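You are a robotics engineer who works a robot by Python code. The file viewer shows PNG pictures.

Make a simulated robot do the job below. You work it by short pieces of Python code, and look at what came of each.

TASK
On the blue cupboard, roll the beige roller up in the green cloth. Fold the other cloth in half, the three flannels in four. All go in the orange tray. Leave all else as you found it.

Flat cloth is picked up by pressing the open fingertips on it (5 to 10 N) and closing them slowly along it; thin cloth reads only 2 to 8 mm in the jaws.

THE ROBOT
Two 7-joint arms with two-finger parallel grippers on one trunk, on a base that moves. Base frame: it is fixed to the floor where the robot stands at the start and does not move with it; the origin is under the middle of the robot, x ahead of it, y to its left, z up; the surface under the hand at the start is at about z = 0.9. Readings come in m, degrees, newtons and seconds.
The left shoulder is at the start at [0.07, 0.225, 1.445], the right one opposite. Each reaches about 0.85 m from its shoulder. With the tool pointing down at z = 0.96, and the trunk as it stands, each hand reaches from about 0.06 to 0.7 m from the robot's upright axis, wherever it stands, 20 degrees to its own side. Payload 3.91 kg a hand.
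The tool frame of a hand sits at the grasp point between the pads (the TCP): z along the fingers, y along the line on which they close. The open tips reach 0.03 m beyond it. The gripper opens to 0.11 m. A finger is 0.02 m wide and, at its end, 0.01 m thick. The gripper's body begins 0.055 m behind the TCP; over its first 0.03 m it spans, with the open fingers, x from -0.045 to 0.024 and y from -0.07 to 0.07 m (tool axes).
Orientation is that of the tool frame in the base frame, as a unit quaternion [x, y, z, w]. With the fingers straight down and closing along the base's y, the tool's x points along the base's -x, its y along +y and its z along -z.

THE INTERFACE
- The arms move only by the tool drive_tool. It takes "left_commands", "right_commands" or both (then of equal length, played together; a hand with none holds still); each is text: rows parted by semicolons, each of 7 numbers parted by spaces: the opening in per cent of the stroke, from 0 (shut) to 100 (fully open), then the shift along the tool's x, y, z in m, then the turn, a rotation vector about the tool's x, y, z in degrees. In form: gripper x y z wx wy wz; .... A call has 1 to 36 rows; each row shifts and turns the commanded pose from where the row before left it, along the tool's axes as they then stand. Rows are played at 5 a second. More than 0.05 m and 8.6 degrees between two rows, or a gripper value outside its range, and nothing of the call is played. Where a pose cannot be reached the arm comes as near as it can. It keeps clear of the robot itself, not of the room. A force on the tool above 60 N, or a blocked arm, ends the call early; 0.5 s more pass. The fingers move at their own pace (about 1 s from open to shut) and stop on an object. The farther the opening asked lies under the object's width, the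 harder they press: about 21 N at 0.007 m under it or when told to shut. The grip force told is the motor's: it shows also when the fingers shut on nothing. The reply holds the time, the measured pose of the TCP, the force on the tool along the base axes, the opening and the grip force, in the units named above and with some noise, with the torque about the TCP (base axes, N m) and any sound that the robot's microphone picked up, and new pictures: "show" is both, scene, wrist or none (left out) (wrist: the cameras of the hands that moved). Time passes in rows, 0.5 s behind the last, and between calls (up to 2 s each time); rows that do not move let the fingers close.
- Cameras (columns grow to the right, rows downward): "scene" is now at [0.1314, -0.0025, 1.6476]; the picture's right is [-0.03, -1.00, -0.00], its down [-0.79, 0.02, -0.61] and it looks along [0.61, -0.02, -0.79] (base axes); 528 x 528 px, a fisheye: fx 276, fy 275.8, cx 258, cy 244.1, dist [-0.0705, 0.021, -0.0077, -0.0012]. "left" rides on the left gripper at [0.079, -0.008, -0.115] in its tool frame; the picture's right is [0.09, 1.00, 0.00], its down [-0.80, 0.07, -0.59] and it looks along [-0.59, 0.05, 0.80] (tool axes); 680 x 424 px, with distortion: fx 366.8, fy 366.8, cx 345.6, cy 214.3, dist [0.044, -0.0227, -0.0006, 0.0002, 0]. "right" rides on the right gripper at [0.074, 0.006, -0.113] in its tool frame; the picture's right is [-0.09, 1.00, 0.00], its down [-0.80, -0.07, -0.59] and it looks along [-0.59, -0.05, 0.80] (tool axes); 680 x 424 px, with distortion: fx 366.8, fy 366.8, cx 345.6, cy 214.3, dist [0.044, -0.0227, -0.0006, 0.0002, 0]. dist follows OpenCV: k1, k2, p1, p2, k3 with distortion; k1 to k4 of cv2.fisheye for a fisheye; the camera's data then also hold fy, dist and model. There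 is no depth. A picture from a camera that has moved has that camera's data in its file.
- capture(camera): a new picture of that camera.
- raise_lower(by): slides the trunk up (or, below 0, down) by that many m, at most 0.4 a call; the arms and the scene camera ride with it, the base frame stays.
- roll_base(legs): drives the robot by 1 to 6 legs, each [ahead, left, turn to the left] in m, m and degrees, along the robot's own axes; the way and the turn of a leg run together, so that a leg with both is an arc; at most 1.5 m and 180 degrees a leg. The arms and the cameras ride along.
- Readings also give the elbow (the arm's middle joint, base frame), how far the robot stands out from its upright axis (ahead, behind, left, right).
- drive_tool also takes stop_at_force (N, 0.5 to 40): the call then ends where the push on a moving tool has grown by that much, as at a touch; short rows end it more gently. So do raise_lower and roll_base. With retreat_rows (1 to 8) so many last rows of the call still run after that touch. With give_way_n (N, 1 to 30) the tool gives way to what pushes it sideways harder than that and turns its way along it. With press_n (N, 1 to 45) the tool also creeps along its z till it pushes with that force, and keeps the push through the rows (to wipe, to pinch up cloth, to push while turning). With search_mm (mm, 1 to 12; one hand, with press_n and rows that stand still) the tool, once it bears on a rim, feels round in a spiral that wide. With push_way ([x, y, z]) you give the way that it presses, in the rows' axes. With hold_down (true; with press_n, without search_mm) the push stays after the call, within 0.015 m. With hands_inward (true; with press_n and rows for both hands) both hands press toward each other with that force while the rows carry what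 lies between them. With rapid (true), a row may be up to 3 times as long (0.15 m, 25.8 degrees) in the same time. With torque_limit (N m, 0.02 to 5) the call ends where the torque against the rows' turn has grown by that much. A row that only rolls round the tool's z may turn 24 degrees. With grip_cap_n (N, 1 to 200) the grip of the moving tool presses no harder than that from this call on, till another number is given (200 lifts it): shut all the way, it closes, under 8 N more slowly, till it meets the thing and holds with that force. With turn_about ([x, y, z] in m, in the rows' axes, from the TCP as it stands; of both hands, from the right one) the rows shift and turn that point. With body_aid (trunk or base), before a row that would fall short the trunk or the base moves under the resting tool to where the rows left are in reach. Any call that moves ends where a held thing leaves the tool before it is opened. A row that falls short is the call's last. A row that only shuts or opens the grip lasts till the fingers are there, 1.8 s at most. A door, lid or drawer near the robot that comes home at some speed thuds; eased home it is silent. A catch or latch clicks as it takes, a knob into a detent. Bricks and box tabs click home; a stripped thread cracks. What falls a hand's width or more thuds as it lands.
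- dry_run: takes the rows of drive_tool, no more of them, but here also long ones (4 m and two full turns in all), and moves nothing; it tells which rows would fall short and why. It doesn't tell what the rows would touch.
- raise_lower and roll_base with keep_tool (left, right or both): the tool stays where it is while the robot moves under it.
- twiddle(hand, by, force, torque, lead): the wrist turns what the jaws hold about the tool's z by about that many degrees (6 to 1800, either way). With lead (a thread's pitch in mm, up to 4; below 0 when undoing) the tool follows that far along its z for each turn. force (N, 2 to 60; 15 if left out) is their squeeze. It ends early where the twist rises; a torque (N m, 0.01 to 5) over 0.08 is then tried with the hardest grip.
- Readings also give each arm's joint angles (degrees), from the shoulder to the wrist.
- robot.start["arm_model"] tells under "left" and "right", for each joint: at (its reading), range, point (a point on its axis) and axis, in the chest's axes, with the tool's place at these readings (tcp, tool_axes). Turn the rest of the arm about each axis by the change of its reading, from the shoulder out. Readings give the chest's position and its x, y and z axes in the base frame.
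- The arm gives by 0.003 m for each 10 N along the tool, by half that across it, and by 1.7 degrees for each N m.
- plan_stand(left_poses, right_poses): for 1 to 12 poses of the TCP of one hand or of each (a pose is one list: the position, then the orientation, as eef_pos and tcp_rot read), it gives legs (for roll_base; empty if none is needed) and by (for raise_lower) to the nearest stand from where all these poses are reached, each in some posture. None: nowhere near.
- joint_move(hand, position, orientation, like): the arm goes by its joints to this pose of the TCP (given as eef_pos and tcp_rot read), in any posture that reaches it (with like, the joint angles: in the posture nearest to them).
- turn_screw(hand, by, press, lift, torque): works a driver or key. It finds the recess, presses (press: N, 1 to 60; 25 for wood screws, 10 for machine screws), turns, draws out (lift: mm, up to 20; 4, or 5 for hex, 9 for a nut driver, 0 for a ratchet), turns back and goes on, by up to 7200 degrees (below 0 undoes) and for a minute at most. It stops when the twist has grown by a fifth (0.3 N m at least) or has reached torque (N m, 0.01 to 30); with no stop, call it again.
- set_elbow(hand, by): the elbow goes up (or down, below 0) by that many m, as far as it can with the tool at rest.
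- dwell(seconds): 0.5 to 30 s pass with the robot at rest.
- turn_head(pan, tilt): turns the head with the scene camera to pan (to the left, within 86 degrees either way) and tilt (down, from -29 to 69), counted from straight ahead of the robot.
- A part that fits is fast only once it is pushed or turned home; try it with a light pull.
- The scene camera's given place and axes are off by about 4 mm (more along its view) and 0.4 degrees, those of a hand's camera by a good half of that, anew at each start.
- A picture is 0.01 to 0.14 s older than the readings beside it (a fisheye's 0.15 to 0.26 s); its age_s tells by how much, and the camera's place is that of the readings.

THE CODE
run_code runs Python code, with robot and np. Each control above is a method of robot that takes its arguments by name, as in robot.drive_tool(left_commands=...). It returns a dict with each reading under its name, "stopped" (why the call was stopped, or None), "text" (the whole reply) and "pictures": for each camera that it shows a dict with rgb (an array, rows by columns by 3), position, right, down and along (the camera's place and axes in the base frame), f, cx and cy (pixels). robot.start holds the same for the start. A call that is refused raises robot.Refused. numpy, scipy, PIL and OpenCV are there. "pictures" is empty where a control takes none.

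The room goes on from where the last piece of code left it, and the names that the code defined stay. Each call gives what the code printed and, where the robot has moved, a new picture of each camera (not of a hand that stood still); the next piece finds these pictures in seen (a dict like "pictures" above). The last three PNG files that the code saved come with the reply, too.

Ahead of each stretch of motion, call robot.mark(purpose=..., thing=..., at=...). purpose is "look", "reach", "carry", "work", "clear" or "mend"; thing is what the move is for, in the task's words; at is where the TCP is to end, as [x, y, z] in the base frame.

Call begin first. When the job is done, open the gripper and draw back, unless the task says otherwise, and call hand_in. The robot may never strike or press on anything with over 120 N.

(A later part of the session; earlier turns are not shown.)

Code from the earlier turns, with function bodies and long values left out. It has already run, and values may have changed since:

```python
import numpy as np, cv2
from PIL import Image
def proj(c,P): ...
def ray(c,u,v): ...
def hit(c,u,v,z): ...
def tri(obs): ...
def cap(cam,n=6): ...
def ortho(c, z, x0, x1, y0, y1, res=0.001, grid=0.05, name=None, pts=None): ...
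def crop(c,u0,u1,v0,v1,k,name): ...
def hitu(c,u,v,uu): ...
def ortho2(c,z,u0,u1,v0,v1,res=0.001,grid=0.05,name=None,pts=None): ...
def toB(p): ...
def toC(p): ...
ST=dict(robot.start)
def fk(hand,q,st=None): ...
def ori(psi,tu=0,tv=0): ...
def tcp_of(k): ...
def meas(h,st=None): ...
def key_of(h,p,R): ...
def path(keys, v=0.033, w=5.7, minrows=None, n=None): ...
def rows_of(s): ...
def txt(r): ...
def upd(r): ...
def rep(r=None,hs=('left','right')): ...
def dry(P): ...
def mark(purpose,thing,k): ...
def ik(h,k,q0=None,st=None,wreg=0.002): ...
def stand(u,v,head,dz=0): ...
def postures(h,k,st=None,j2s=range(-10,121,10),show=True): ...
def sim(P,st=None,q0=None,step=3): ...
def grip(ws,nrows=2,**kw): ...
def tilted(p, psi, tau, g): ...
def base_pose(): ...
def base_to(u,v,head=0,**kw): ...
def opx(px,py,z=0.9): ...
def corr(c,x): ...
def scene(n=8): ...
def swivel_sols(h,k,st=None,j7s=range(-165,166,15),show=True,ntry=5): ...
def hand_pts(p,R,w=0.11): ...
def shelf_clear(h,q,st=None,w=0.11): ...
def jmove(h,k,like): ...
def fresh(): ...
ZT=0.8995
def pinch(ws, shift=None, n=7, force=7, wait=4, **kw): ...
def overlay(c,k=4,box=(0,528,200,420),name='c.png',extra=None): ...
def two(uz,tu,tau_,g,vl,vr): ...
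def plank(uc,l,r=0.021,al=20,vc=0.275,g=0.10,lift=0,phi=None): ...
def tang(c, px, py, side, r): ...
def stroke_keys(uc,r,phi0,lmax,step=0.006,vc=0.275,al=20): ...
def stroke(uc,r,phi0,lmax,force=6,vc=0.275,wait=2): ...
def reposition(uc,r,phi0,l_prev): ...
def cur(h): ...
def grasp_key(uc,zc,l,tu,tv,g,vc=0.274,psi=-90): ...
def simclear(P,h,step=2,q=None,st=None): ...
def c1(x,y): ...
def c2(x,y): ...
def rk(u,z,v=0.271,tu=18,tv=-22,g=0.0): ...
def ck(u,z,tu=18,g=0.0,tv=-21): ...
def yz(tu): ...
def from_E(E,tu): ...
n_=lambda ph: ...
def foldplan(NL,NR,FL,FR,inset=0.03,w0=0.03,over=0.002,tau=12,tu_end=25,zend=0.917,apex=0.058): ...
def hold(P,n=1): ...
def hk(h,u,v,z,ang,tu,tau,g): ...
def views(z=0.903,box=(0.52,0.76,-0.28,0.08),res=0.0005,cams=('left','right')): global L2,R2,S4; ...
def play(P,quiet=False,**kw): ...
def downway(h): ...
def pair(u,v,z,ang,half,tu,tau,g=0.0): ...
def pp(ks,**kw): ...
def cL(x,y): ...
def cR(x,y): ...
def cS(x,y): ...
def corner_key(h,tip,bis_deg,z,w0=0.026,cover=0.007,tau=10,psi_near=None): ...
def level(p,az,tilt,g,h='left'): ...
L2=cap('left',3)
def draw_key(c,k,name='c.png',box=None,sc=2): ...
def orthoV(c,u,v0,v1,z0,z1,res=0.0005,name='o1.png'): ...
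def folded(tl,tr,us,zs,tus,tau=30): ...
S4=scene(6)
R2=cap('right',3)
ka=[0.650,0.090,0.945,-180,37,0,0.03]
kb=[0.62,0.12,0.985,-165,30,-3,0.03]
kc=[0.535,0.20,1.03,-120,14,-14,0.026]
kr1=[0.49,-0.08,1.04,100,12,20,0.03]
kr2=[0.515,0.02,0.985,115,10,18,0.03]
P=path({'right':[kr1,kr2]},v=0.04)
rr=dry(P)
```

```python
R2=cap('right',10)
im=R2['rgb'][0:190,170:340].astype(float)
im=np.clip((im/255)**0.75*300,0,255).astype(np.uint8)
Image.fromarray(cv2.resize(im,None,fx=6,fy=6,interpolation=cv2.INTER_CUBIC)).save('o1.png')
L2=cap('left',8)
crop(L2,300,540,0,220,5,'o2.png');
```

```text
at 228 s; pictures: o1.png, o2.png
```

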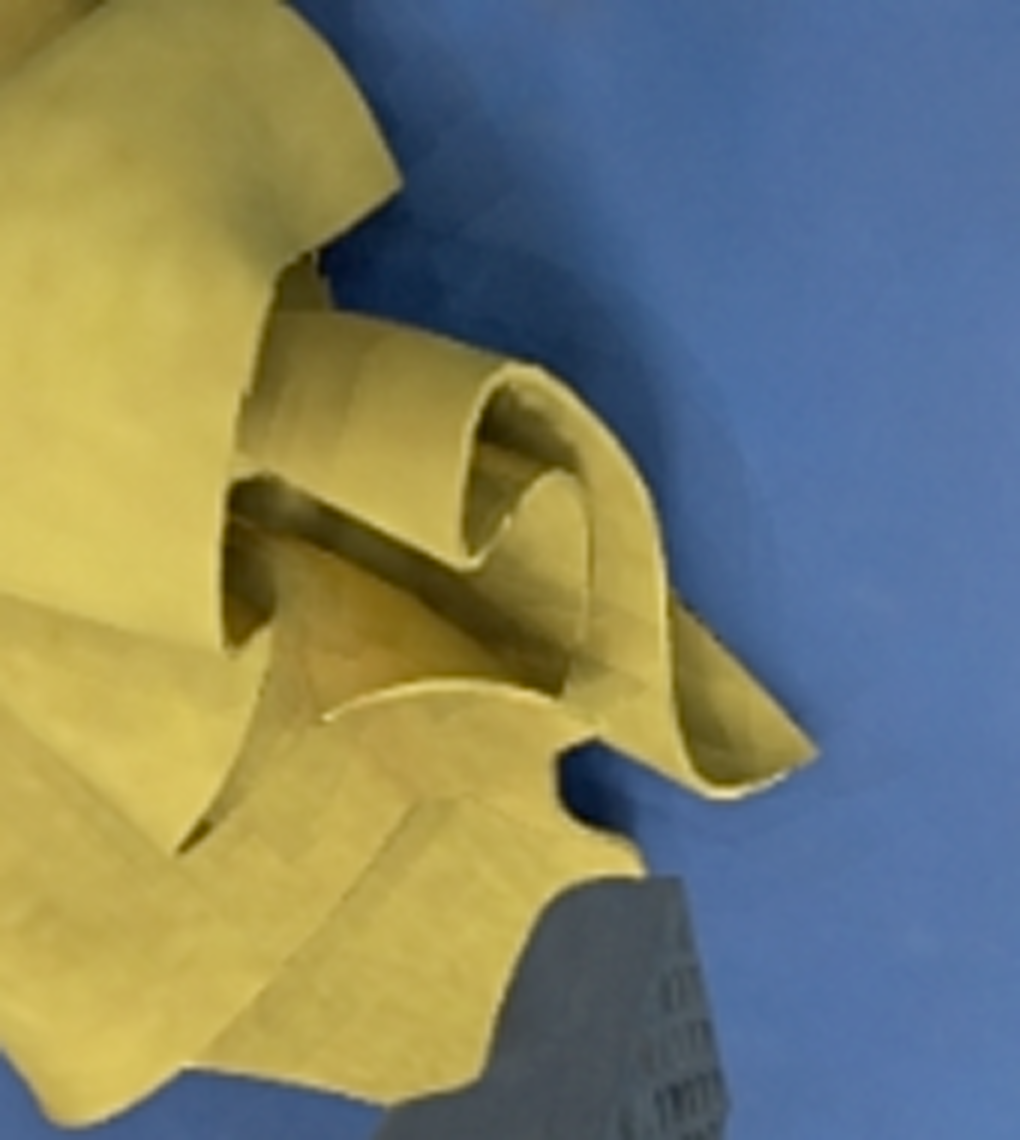

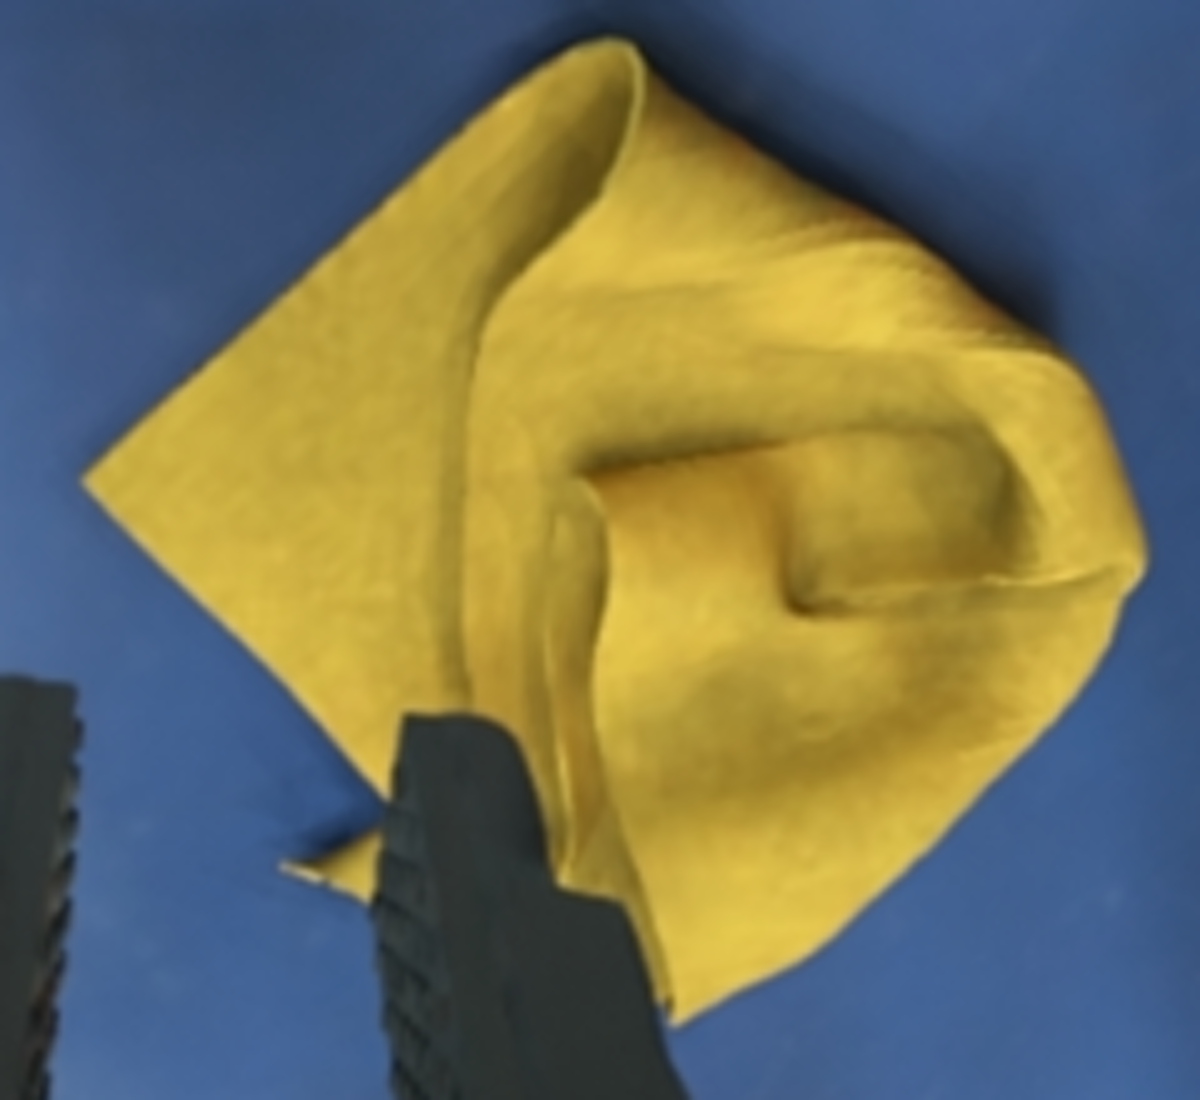

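```python
kA=corner_key('left',(0.5395,0.163),-31,ZT+0.008,tau=14)
kup=list(kA); kup[2]+=0.035; kup[1]+=0.008
P=path({'left':[kup,kA]},v=[0.035,0.02])
rr=dry(P); q=simclear(P,'left',3)
if 'every row' in rr['text']:
    mark('reach','yellow flannel',kA)
    play(P)
    L2=cap('left',3); draw_key(L2,cur('left'),'o1.png',(200,480,20,260),4)
```

```text
6 rows: every row is in reach
[   0.535    0.201    1.029 -119.904   13.858  -14.113] [  78.   54. -102.  106.  -51.  -14.   17.] 0.0 j5 [0.48 0.28 1.3 ] elb [0.31 0.5  1.4 ] clr 0.054 low 1.021 far 0.585
[   0.554    0.17     0.966 -120.845   -4.232  -12.299] [  75.   32. -104.   75.  -61.    5.   13.] 0.0 j5 [0.57 0.23 1.25] elb [0.38 0.41 1.37] clr -0.035 low 0.963 far 0.646
[   0.557    0.153    0.908 -121.      -7.211  -12.   ] [  70.   21. -107.   59.  -58.    9.    9.] 0.0 j5 [0.59 0.2  1.2 ] elb [0.39 0.36 1.34] clr 0.0 low 0.905 far 0.657
left tip [   0.546     0.1813    0.991  -120.5479    2.3381  -13.7909] w 0.026 gf 0.1 F [0.9 0.2 1.1] q [76.2, 41.2, -102.0, 89.5, -57.1, -2.5, 15.6] elb [0.353 0.447 1.383]
t 229.4 stopped: stopped in row 4 (left hand): the arm was blocked (forearm on something outside); the commanded pose is now the measured one
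  > left joints allow a turn about the tool's z of: [210.0, -170.0]
  > the left forearm leant on something, up to 59 N
  > stops so far: 2, the hardest at 84 N
  > stopped in row 4 (left hand): the arm was blocked (forearm on something outside); the commanded pose is now the measured one
at 229 s; pictures: scene, left, o1.png
```

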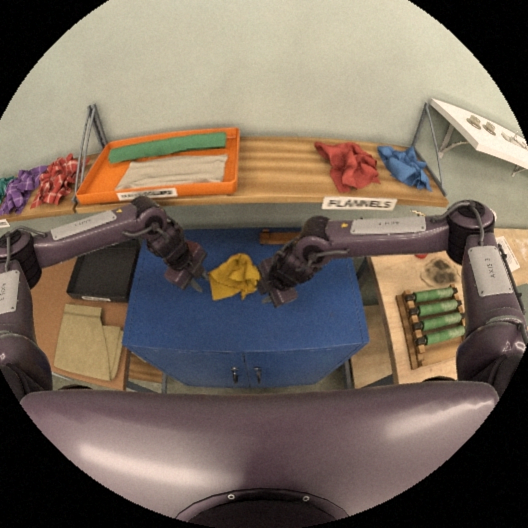

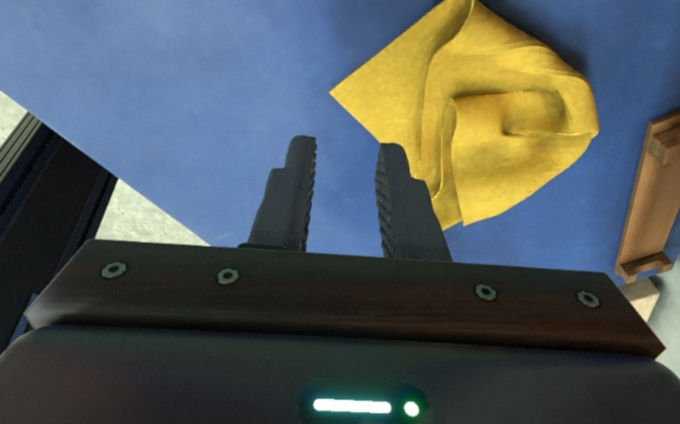

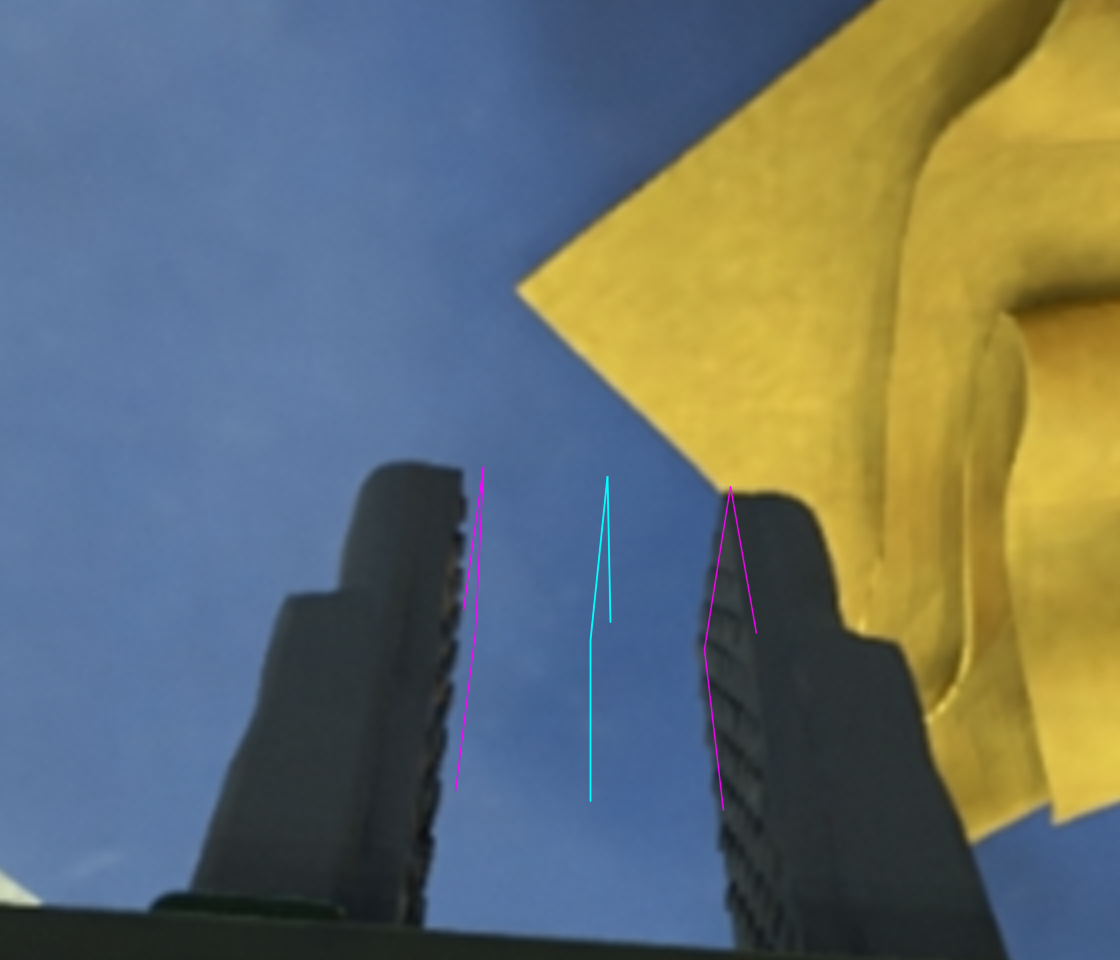

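```python
def minclear(P,h,q=None,st=None):
    m=9;qq=q;emax=0
    s=P[h]; s2=np.vstack([s[:1]]+[[ (a+b)/2,b] for a,b in zip(s[:-1],s[1:])])
    cl=[]
    for k in s2:
        qq,e=ik(h,k,qq,st); cl.append(shelf_clear(h,qq,st,k[6])); emax=max(emax,e)
    return np.array(cl),emax,qq
def safe(P,lim=0.012,skip=0,verbose=True):
    ok=True
    for h in P:
        cl,e,q=minclear(P,h); c=cl[skip:].min()
        if verbose: print(h,'min clearance %.3f at %d/%d'%(c,cl[skip:].argmin()+skip,len(cl)),'ikerr %.2f'%e,'qend',q.round(0))
        ok&=c>=lim
    rr=dry(P); ok&='every row' in rr['text']
    if not ok: print('NOT SAFE - not played')
    return ok
Sold=S4; S4=scene()
a=ortho2(Sold,1.303,0.56,0.86,0.0,0.5,0.0007,0.05); b=ortho2(S4,1.303,0.56,0.86,0.0,0.5,0.0007,0.05)
Image.fromarray(np.hstack([a,b])).save('o1.png')
print(shelf_clear('left',np.array(ST['left_joint angles'])))
for bis,tau in [(-31,14),(-31,-15),(-31,-25),(-15,20),(-10,25),(0,25),(-31,0),(-20,30)]:
    k=corner_key('left',(0.5395,0.163),bis,ZT+0.008,tau=tau); q,e=ik('left',k); print(bis,tau,np.round(k,3),q.round(0),round(e,2),round(shelf_clear('left',q,None,0.03),3),fk('left',q)[2][4].round(2))
```

```text
0.005037868166787571
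-31 14 [   0.557    0.153    0.908 -121.      -7.211  -12.       0.026] [  70.   21. -107.   58.  -58.   10.    9.] 0.0 0.0 [0.59 0.2  1.2 ]
-31 -15 [   0.557    0.153    0.908 -121.       7.726   12.858    0.026] [  71.   11. -112.   65.  -66.  -20.   27.] 0.0 0.021 [0.54 0.1  1.19]
-31 -25 [   0.557    0.153    0.908 -121.      12.876   21.429    0.026] [  70.    4. -115.   61.  -71.  -28.   33.] 0.0 0.041 [0.52 0.06 1.18]
-15 20 [   0.559    0.158    0.908 -105.      -5.176  -19.319    0.026] [  66.   27. -101.   61.  -54.   11.   19.] 0.0 0.013 [0.58 0.24 1.19]
-10 25 [   0.559    0.16     0.908 -100.      -4.341  -24.62     0.026] [ 64.  30. -99.  62. -51.  14.  21.] 0.0 0.022 [0.57 0.27 1.18]
0 25 [  0.56    0.163   0.908 -90.      0.    -25.      0.026] [ 61.  34. -95.  67. -48.   8.  30.] 0.0 0.033 [0.55 0.28 1.18]
-31 0 [   0.557    0.153    0.908 -121.      -0.      -0.       0.026] [  71.   18. -108.   65.  -61.   -6.   17.] 0.0 0.004 [0.56 0.16 1.2 ]
-20 30 [   0.558    0.156    0.908 -110.     -10.261  -28.191    0.026] [  66.   25. -104.   52.  -53.   27.   10.] 0.0 0.017 [0.59 0.27 1.17]
at 229 s; pictures: o1.png
```

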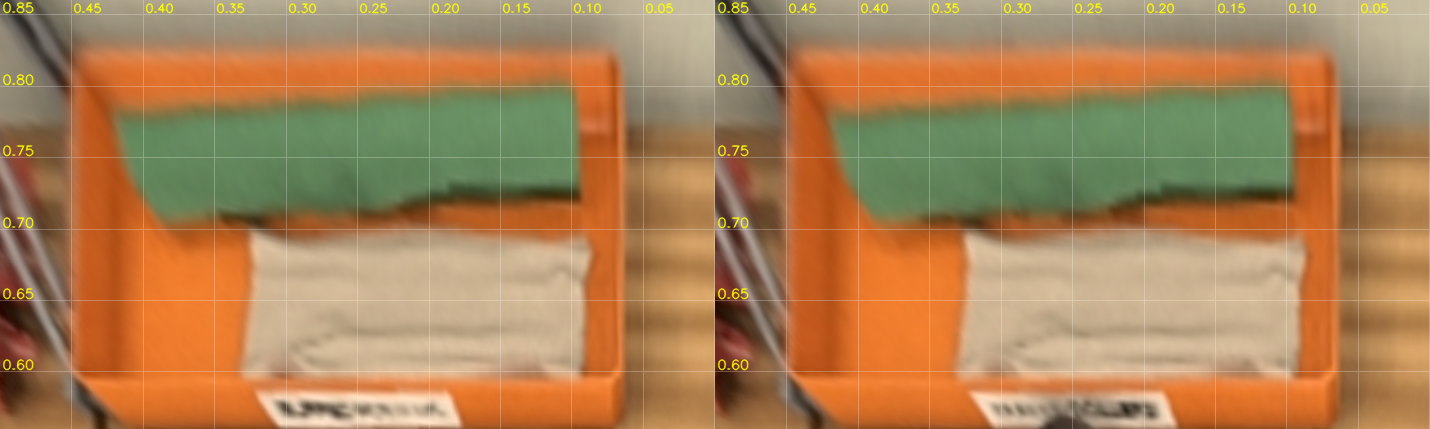

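```python
kA=tilted([0.5595,0.1494,ZT+0.011],-100,26,0.026)
k1=[0.535,0.178,0.975,-114,7,-19,0.026]
k2=[0.548,0.158,0.93,-103,3,-25,0.026]
P=path({'left':[k1,k2,kA]},v=[0.025,0.025,0.015])
if safe(P,skip=2):
    mark('reach','yellow flannel',kA)
    play(P)
    L2=cap('left',3); draw_key(L2,cur('left'),'o1.png',(200,480,20,260),4)
```

```text
left min clearance 0.020 at 2/13 ikerr 0.00 qend [  65.   29. -100.   62.  -50.   15.   23.]
6 rows: every row is in reach
left tip [   0.5607    0.1482    0.9099 -100.1281   -4.5084  -25.4341] w 0.026 gf 0.0 F [-0.7 -0.2  0.6] q [64.3, 30.6, -98.9, 64.3, -50.4, 13.2, 22.8] elb [0.363 0.399 1.325]
t 231.7 stopped: None
  > left joints allow a turn about the tool's z of: [230.0, -220.0]
  > the left forearm leant on something, up to 12 N
  > stops so far: 2, the hardest at 84 N
at 232 s; pictures: scene, left, o1.png
```

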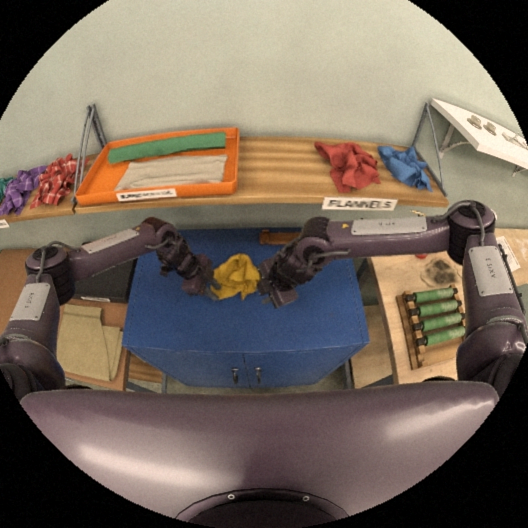

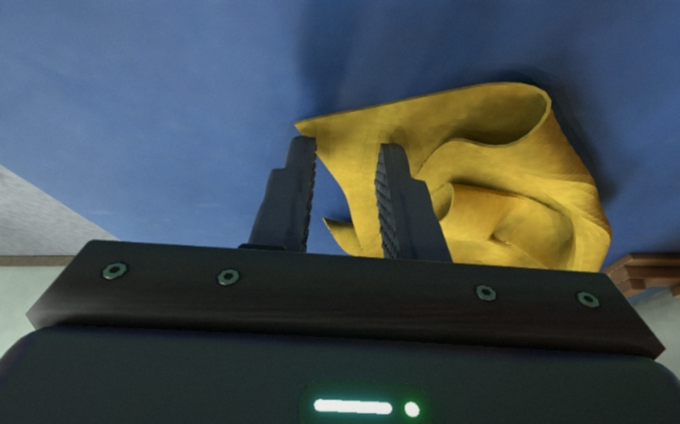

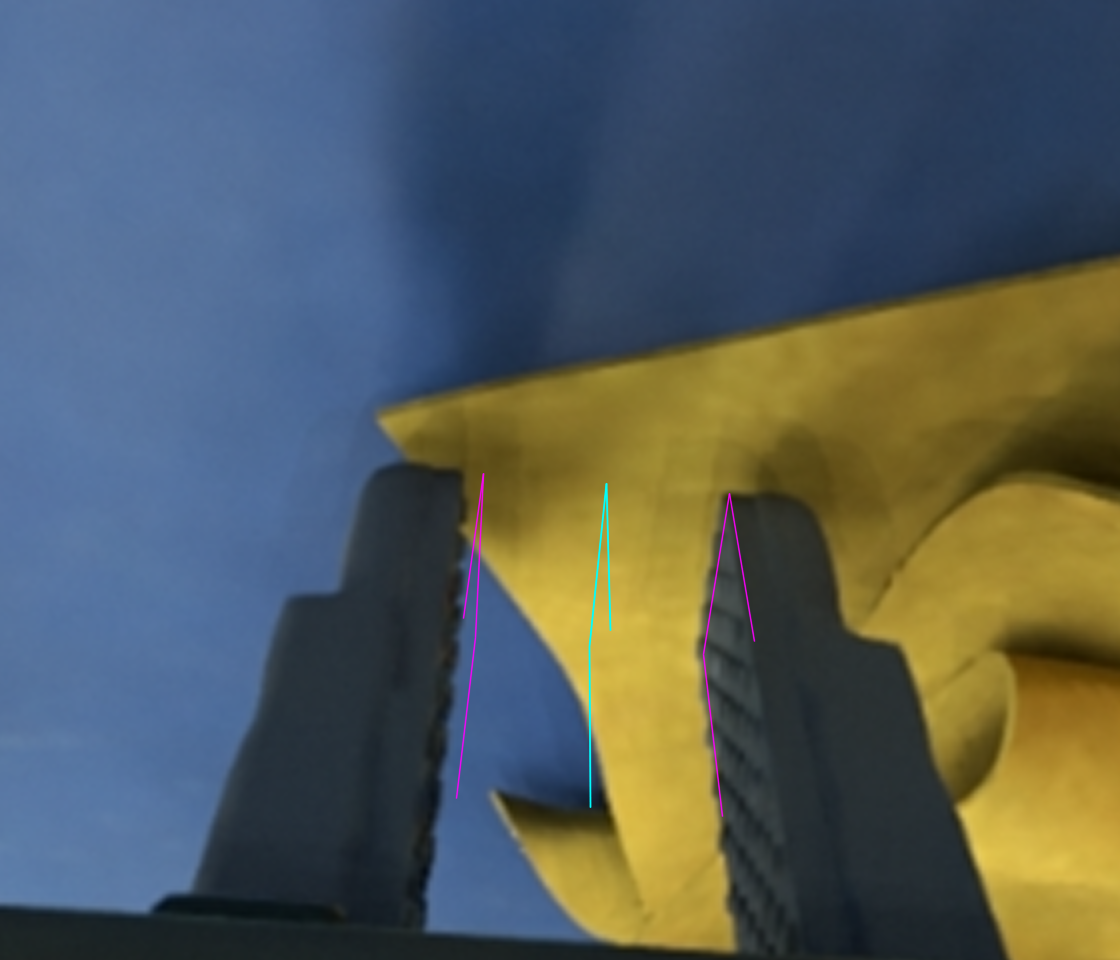

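```python
mark('work','yellow flannel',cur('left'))
r=pinch(['left'],n=5,wait=3,force=7,push_way=downway('left'))
if not r['stopped']:
    k=cur('left')
    k1=[k[0]-0.004,k[1]+0.012,0.922,-98,0,-27,0]
    k2=[0.525,0.26,0.935,-90,8,-30,0]
    P=hold(path({'left':[k1,k2]},v=[0.015,0.022]),2)
    if safe(P):
        mark('work','yellow flannel',k2); play(P)
    views(0.903,(0.46,0.74,-0.04,0.32),0.0005,('left','right'))
```

```text
left tip [   0.5616    0.1478    0.9059 -100.213    -4.555   -25.6044] w 0.0046 gf 4.3 F [ 2.7 -3.7  6.9] q [63.9, 29.7, -99.0, 62.5, -50.2, 14.0, 22.1] elb [0.363 0.395 1.322]
t 240.1 stopped: None
  > left joints allow a turn about the tool's z of: [230.0, -230.0]
  > stops so far: 2, the hardest at 84 N
left min clearance 0.025 at 7/19 ikerr 0.00 qend [ 58.  58. -95.  86. -37.  10.  23.]
9 rows: every row is in reach
left tip [  0.5235   0.261    0.9371 -89.8923   7.7739 -29.8683] w 0.0019 gf 20.7 F [-0.2 -1.7  0.2] q [56.7, 59.3, -92.5, 87.4, -38.3, 9.5, 23.3] elb [0.264 0.512 1.35 ]
t 242.5 stopped: None
  > left joints allow a turn about the tool's z of: [210.0, -160.0]
  > stops so far: 2, the hardest at 84 N
at 242 s; pictures: scene, left, o1.png
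```

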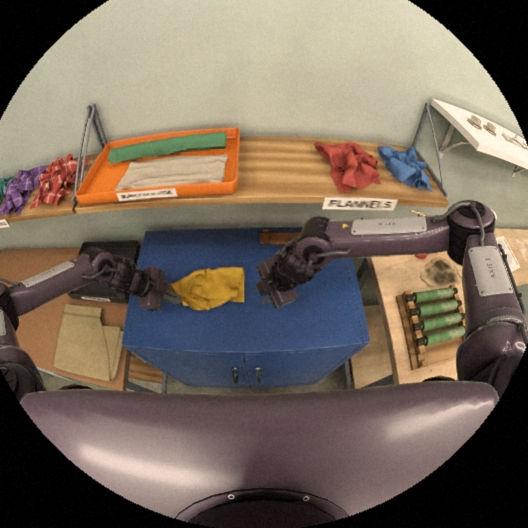

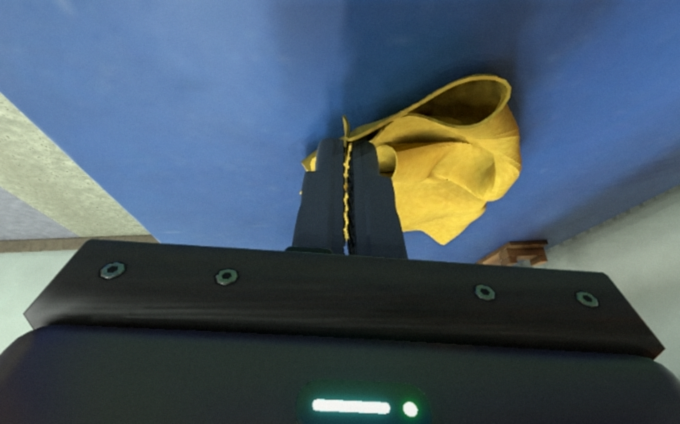

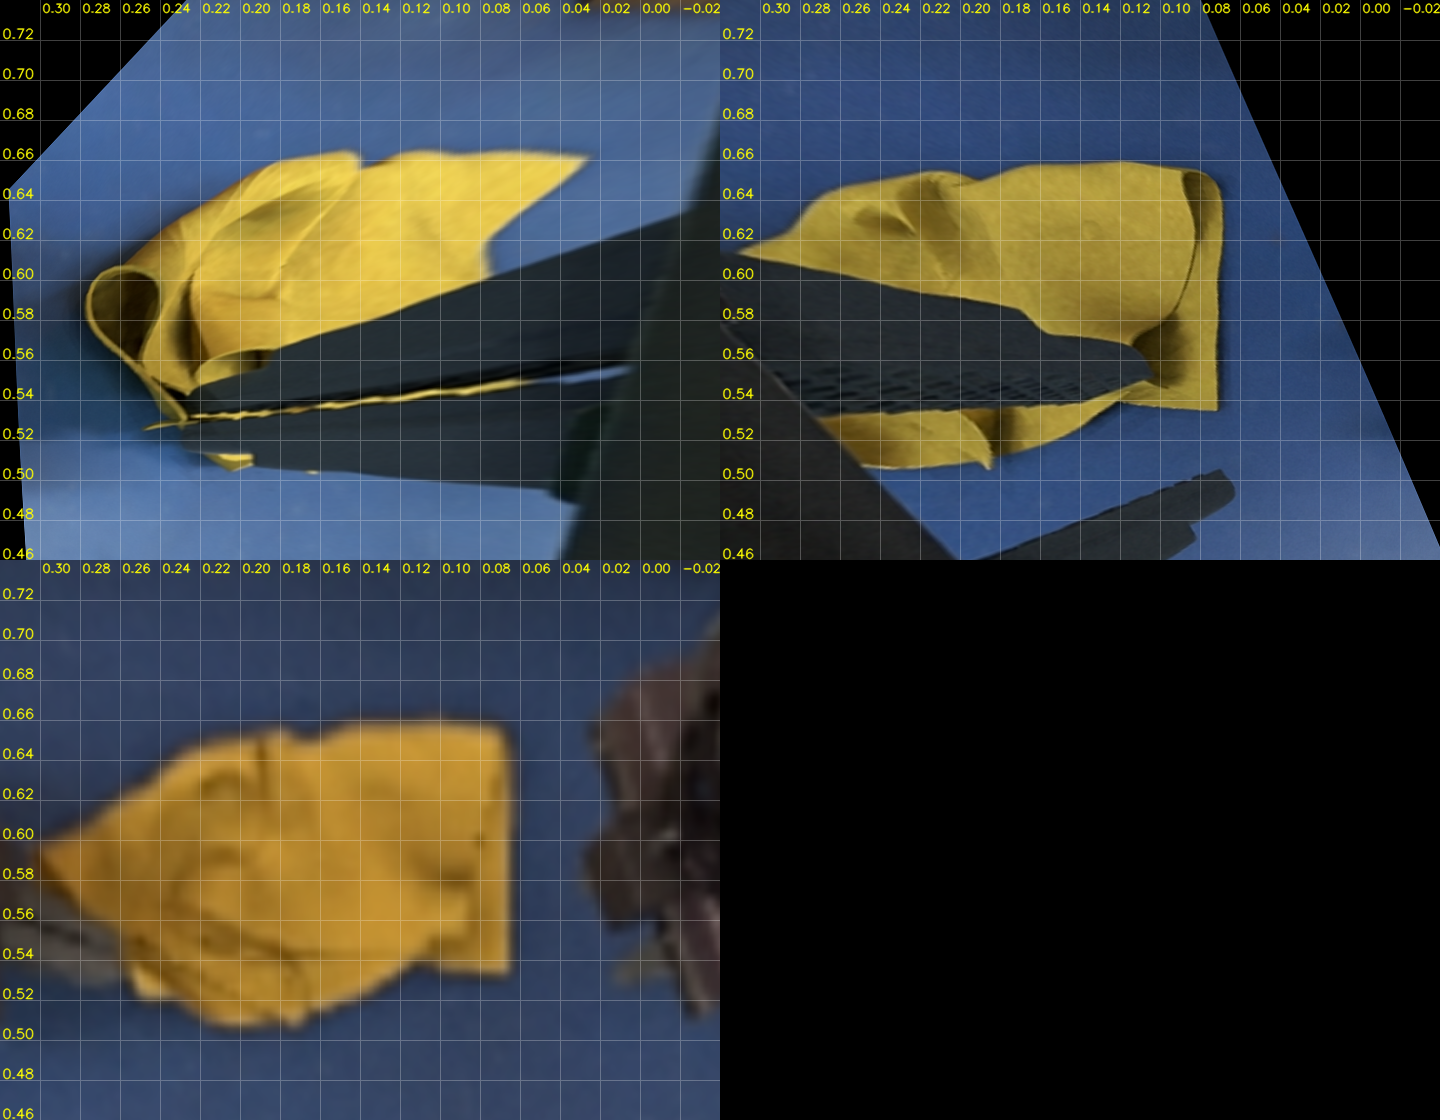

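```python
k2=[0.522,0.315,0.94,-90,8,-30,0]
P=path({'left':[k2]},v=0.018)
if safe(P):
    mark('work','yellow flannel',k2); play(P)
views(0.902,(0.46,0.74,0.0,0.36),0.0005,('right',))
crop(R2,150,400,0,260,4,'o2.png');
```

```text
left min clearance 0.075 at 0/9 ikerr 0.00 qend [ 58.  63. -93.  83. -39.  16.  18.]
4 rows: every row is in reach
left tip [  0.5216   0.3152   0.9401 -89.9704   8.1605 -29.9958] w 0.0019 gf 21.4 F [ 2.8 -1.9 -0.3] q [58.3, 63.6, -94.8, 84.3, -38.0, 15.6, 18.9] elb [0.25  0.524 1.365]
t 243.8 stopped: None
  > left joints allow a turn about the tool's z of: [210.0, -170.0]
  > stops so far: 2, the hardest at 84 N
at 244 s; pictures: scene, left, o1.png, o2.png
```

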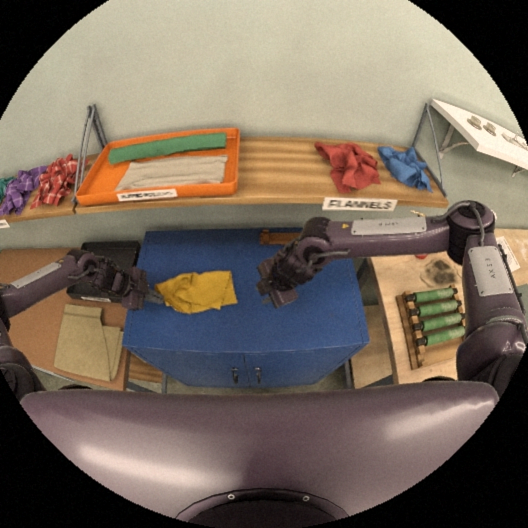

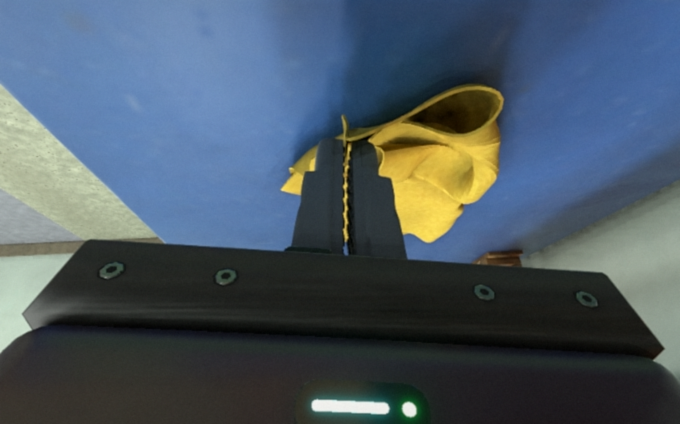

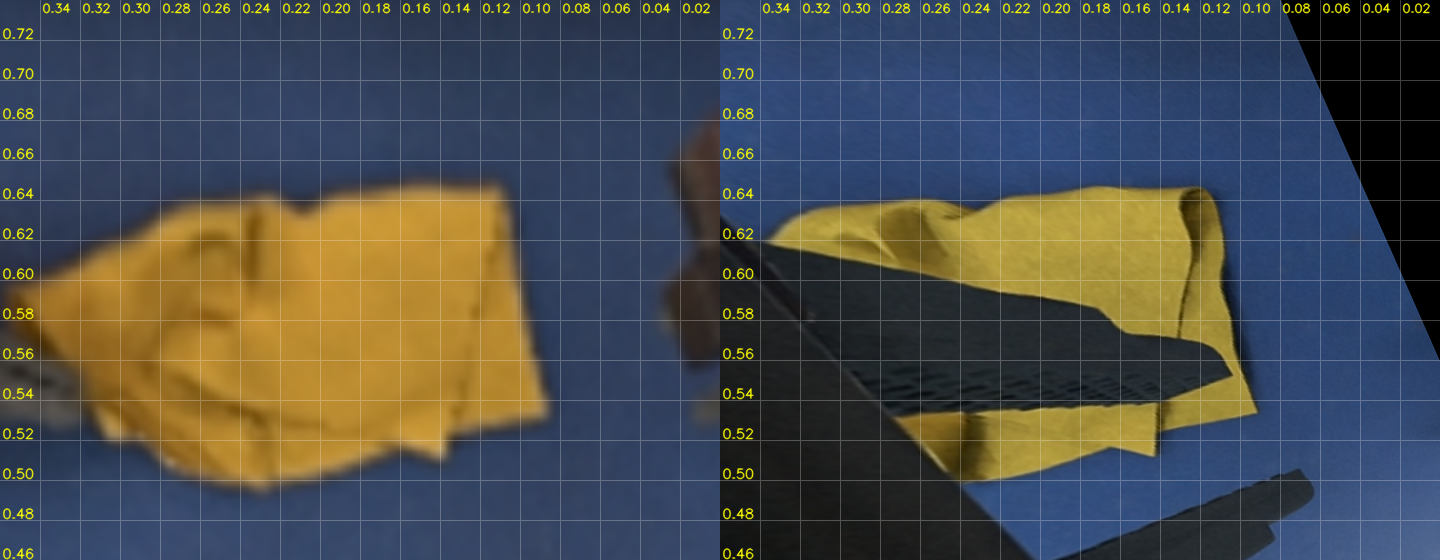

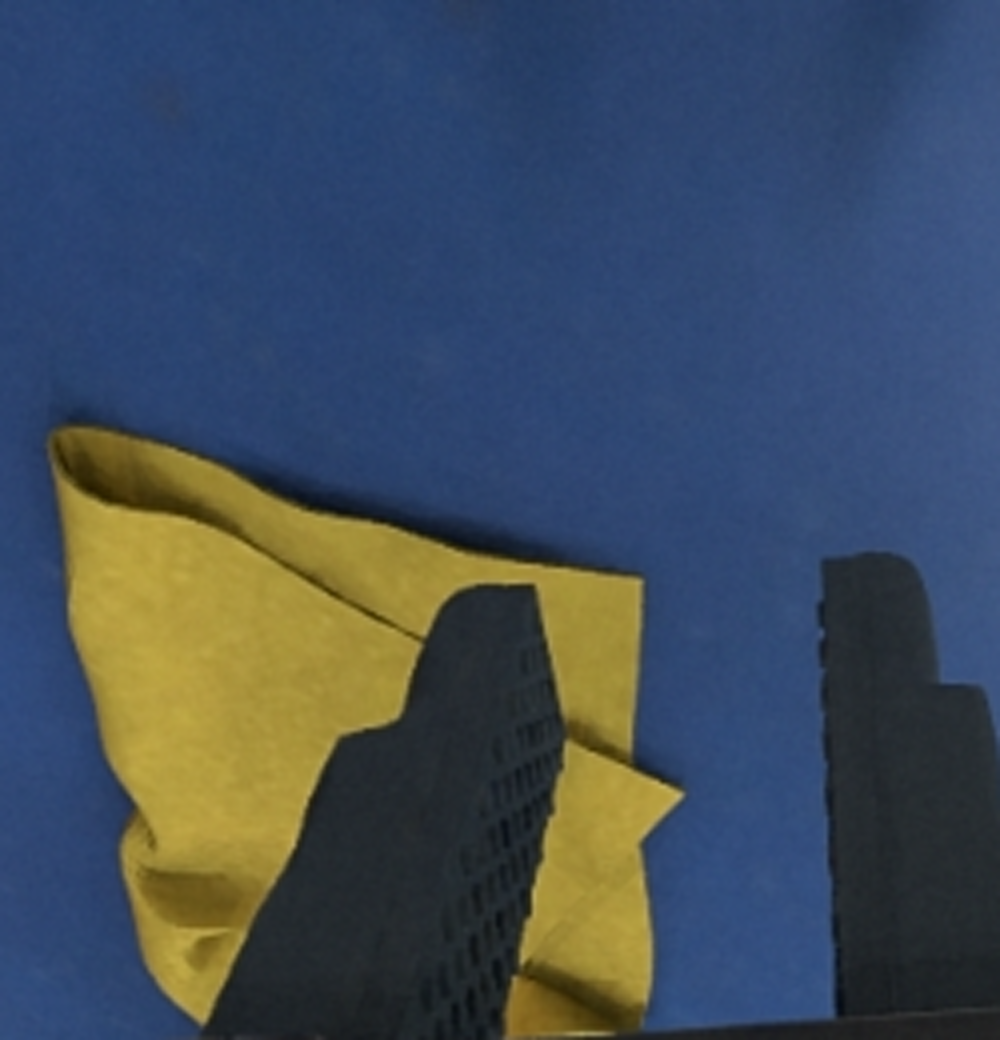

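```python
kB=tilted([0.550,0.1055,ZT+0.011],100,26,0.026)
k2=[0.538,0.085,0.935,104,3,25,0.026]
P=path({'right':[k2,kB]},v=[0.028,0.015])
if safe(P):
    mark('reach','yellow flannel',kB)
    play(P)
    R2=cap('right',3); draw_key(R2,cur('right'),'o1.png',(180,460,20,260),4)
```

```text
right min clearance 0.024 at 9/13 ikerr 0.00 qend [  68.    6. -110.   54.  -43.   14.   42.]
6 rows: every row is in reach
right tip [ 0.5498  0.1053  0.9105 99.8946 -4.4688 25.3411] w 0.0262 gf 0.1 F [ 3.2 -3.6 -3.6] q [67.3, 7.3, -107.9, 56.2, -43.5, 11.8, 41.1] elb [ 0.396 -0.205  1.324]
t 245.6 stopped: None
  > right joints allow a turn about the tool's z of: [200.0, -240.0]
  > stops so far: 2, the hardest at 84 N
at 246 s; pictures: scene, right, o1.png
```

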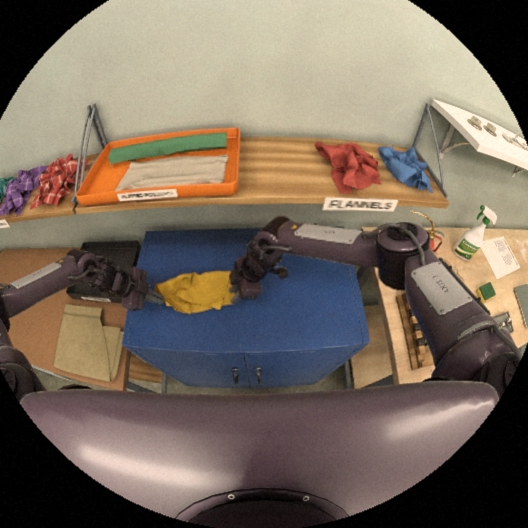

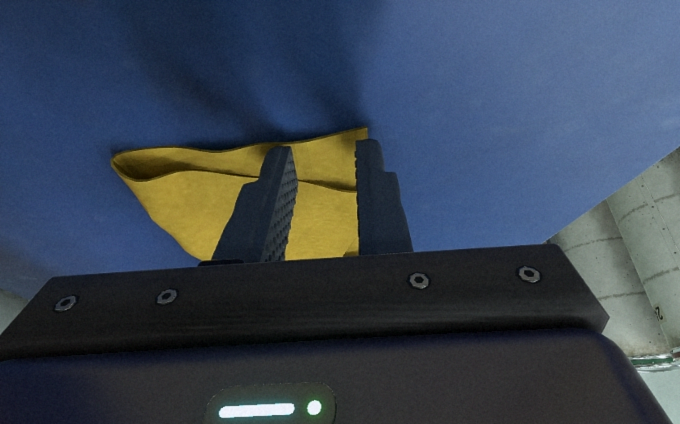

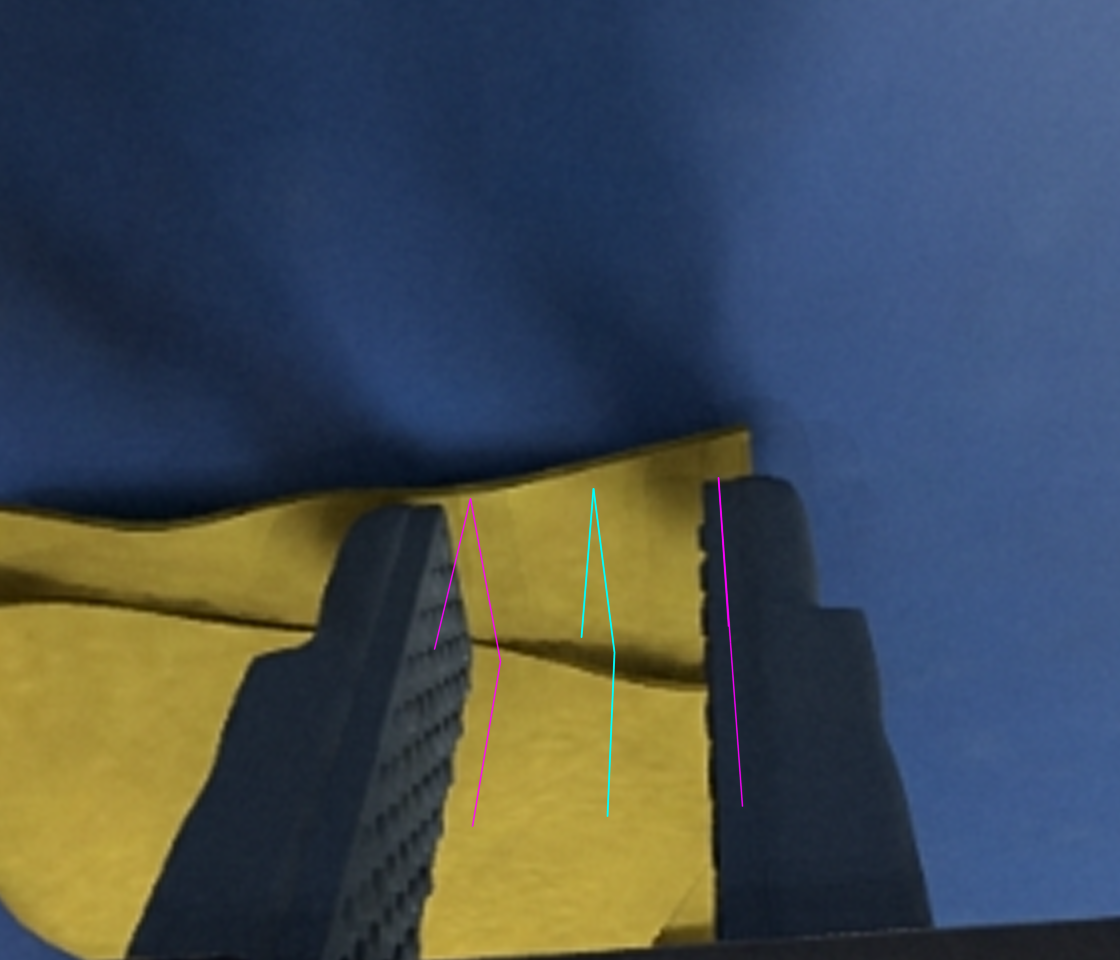

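```python
k=cur('right'); k[0]+=0.001; k[1]+=0.006; k[2]-=0.002
mark('work','yellow flannel',k)
play(path({'right':[k]}),quiet=True)
r=pinch(['right'],n=5,wait=2,force=7,push_way=downway('right'))
if not r['stopped']:
    k=cur('right'); kl=cur('left')
    ks=[([kl[0]-0.003,kl[1]+0.003,0.945,-90,9,-30,0],[k[0]-0.008,k[1]-0.002,0.925,97,2,27,0]),
        pair(0.49,0.215,0.99,0,0.108,14,30),
        pair(0.46,0.23,1.10,0,0.110,15,30),
        pair(0.445,0.245,1.19,0,0.110,14,30)]
    P=hold(pp(ks,v=[0.012,0.025,0.03,0.03]),2)
    if safe(P):
        mark('work','yellow flannel',ks[-1][1]); play(P)
    S4=scene(); crop(S4,90,330,170,400,4,'o1.png')
```

```text
right tip [ 0.551   0.1118  0.9055 99.9896 -4.4184 25.9074] w 0.006 gf 3.1 F [ 0.1 -4.4  9.5] q [66.3, 5.4, -107.8, 52.9, -43.2, 12.9, 40.1] elb [ 0.394 -0.194  1.319]
t 254.7 stopped: None
  > right joints allow a turn about the tool's z of: [200.0, -240.0]
  > stops so far: 2, the hardest at 84 N
left min clearance 0.080 at 2/31 ikerr 0.00 qend [ 74. 100. -76. 122. -61.  23.  28.]
right min clearance 0.032 at 7/31 ikerr 0.00 qend [ 85.  26. -87. 120. -63. -18.  88.]
15 rows: every row is in reach
left tip [  0.5202   0.3182   0.9437 -90.0486   8.5472 -30.1236] w 0.0019 gf 20.9 F [-1.  -2.2  0.9] q [58.2, 64.9, -94.4, 85.6, -37.8, 15.4, 18.7] elb [0.245 0.528 1.367]
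right tip [ 0.5433  0.1102  0.9197 97.1418  1.5415 26.3983] w 0.0 gf 16.5 F [ 0.6 -2.7 -4.6] q [65.9, 13.2, -104.8, 67.6, -39.9, 0.6, 44.2] elb [ 0.391 -0.235  1.32 ]
t 256.2 stopped: stopped in row 6 (right hand): the held thing left the tool; the commanded pose is now the measured one
  > left joints allow a turn about the tool's z of: [210.0, -160.0]
  > right joints allow a turn about the tool's z of: [190.0, -250.0]
  > stops so far: 2, the hardest at 84 N
  > stopped in row 6 (right hand): the held thing left the tool; the commanded pose is now the measured one
at 256 s; pictures: scene, right, left, o1.png
```

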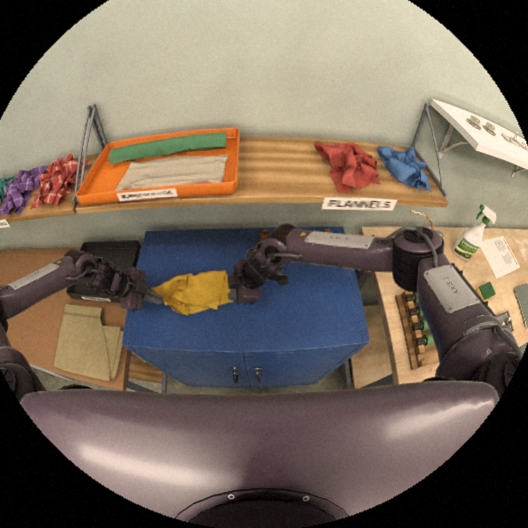

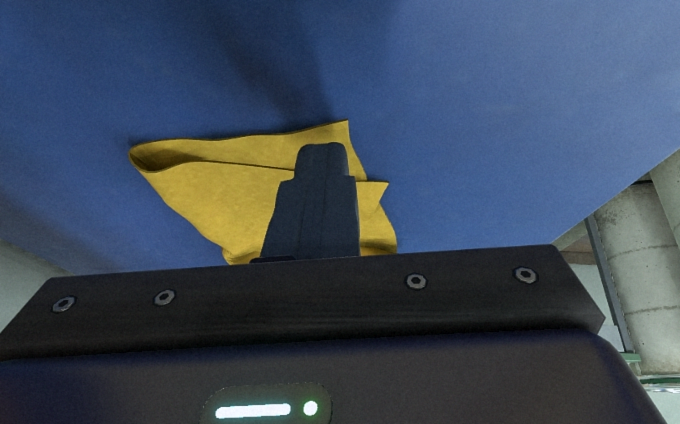

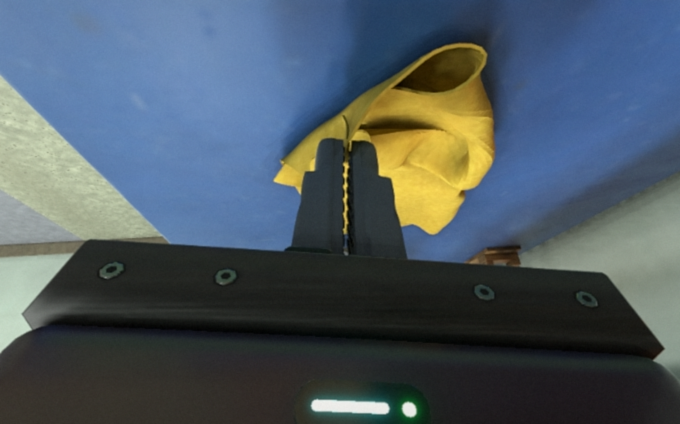

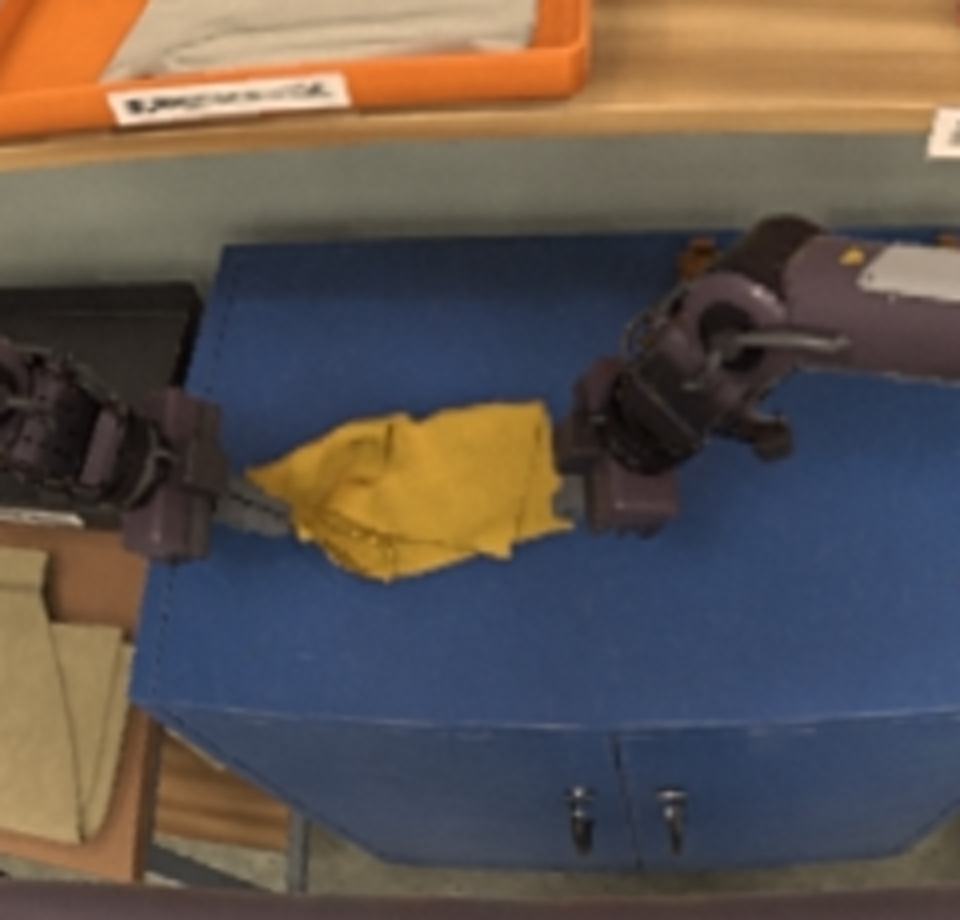

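```python
views(0.9015,(0.48,0.68,0.04,0.22),0.0003,('right',))
Rb=R2
print(meas('right')[1].round(3))
```

```text
[[ 0.13  -0.991  0.026]
 [-0.89  -0.105  0.445]
 [-0.438 -0.081 -0.895]]
at 256 s; pictures: o1.png
```

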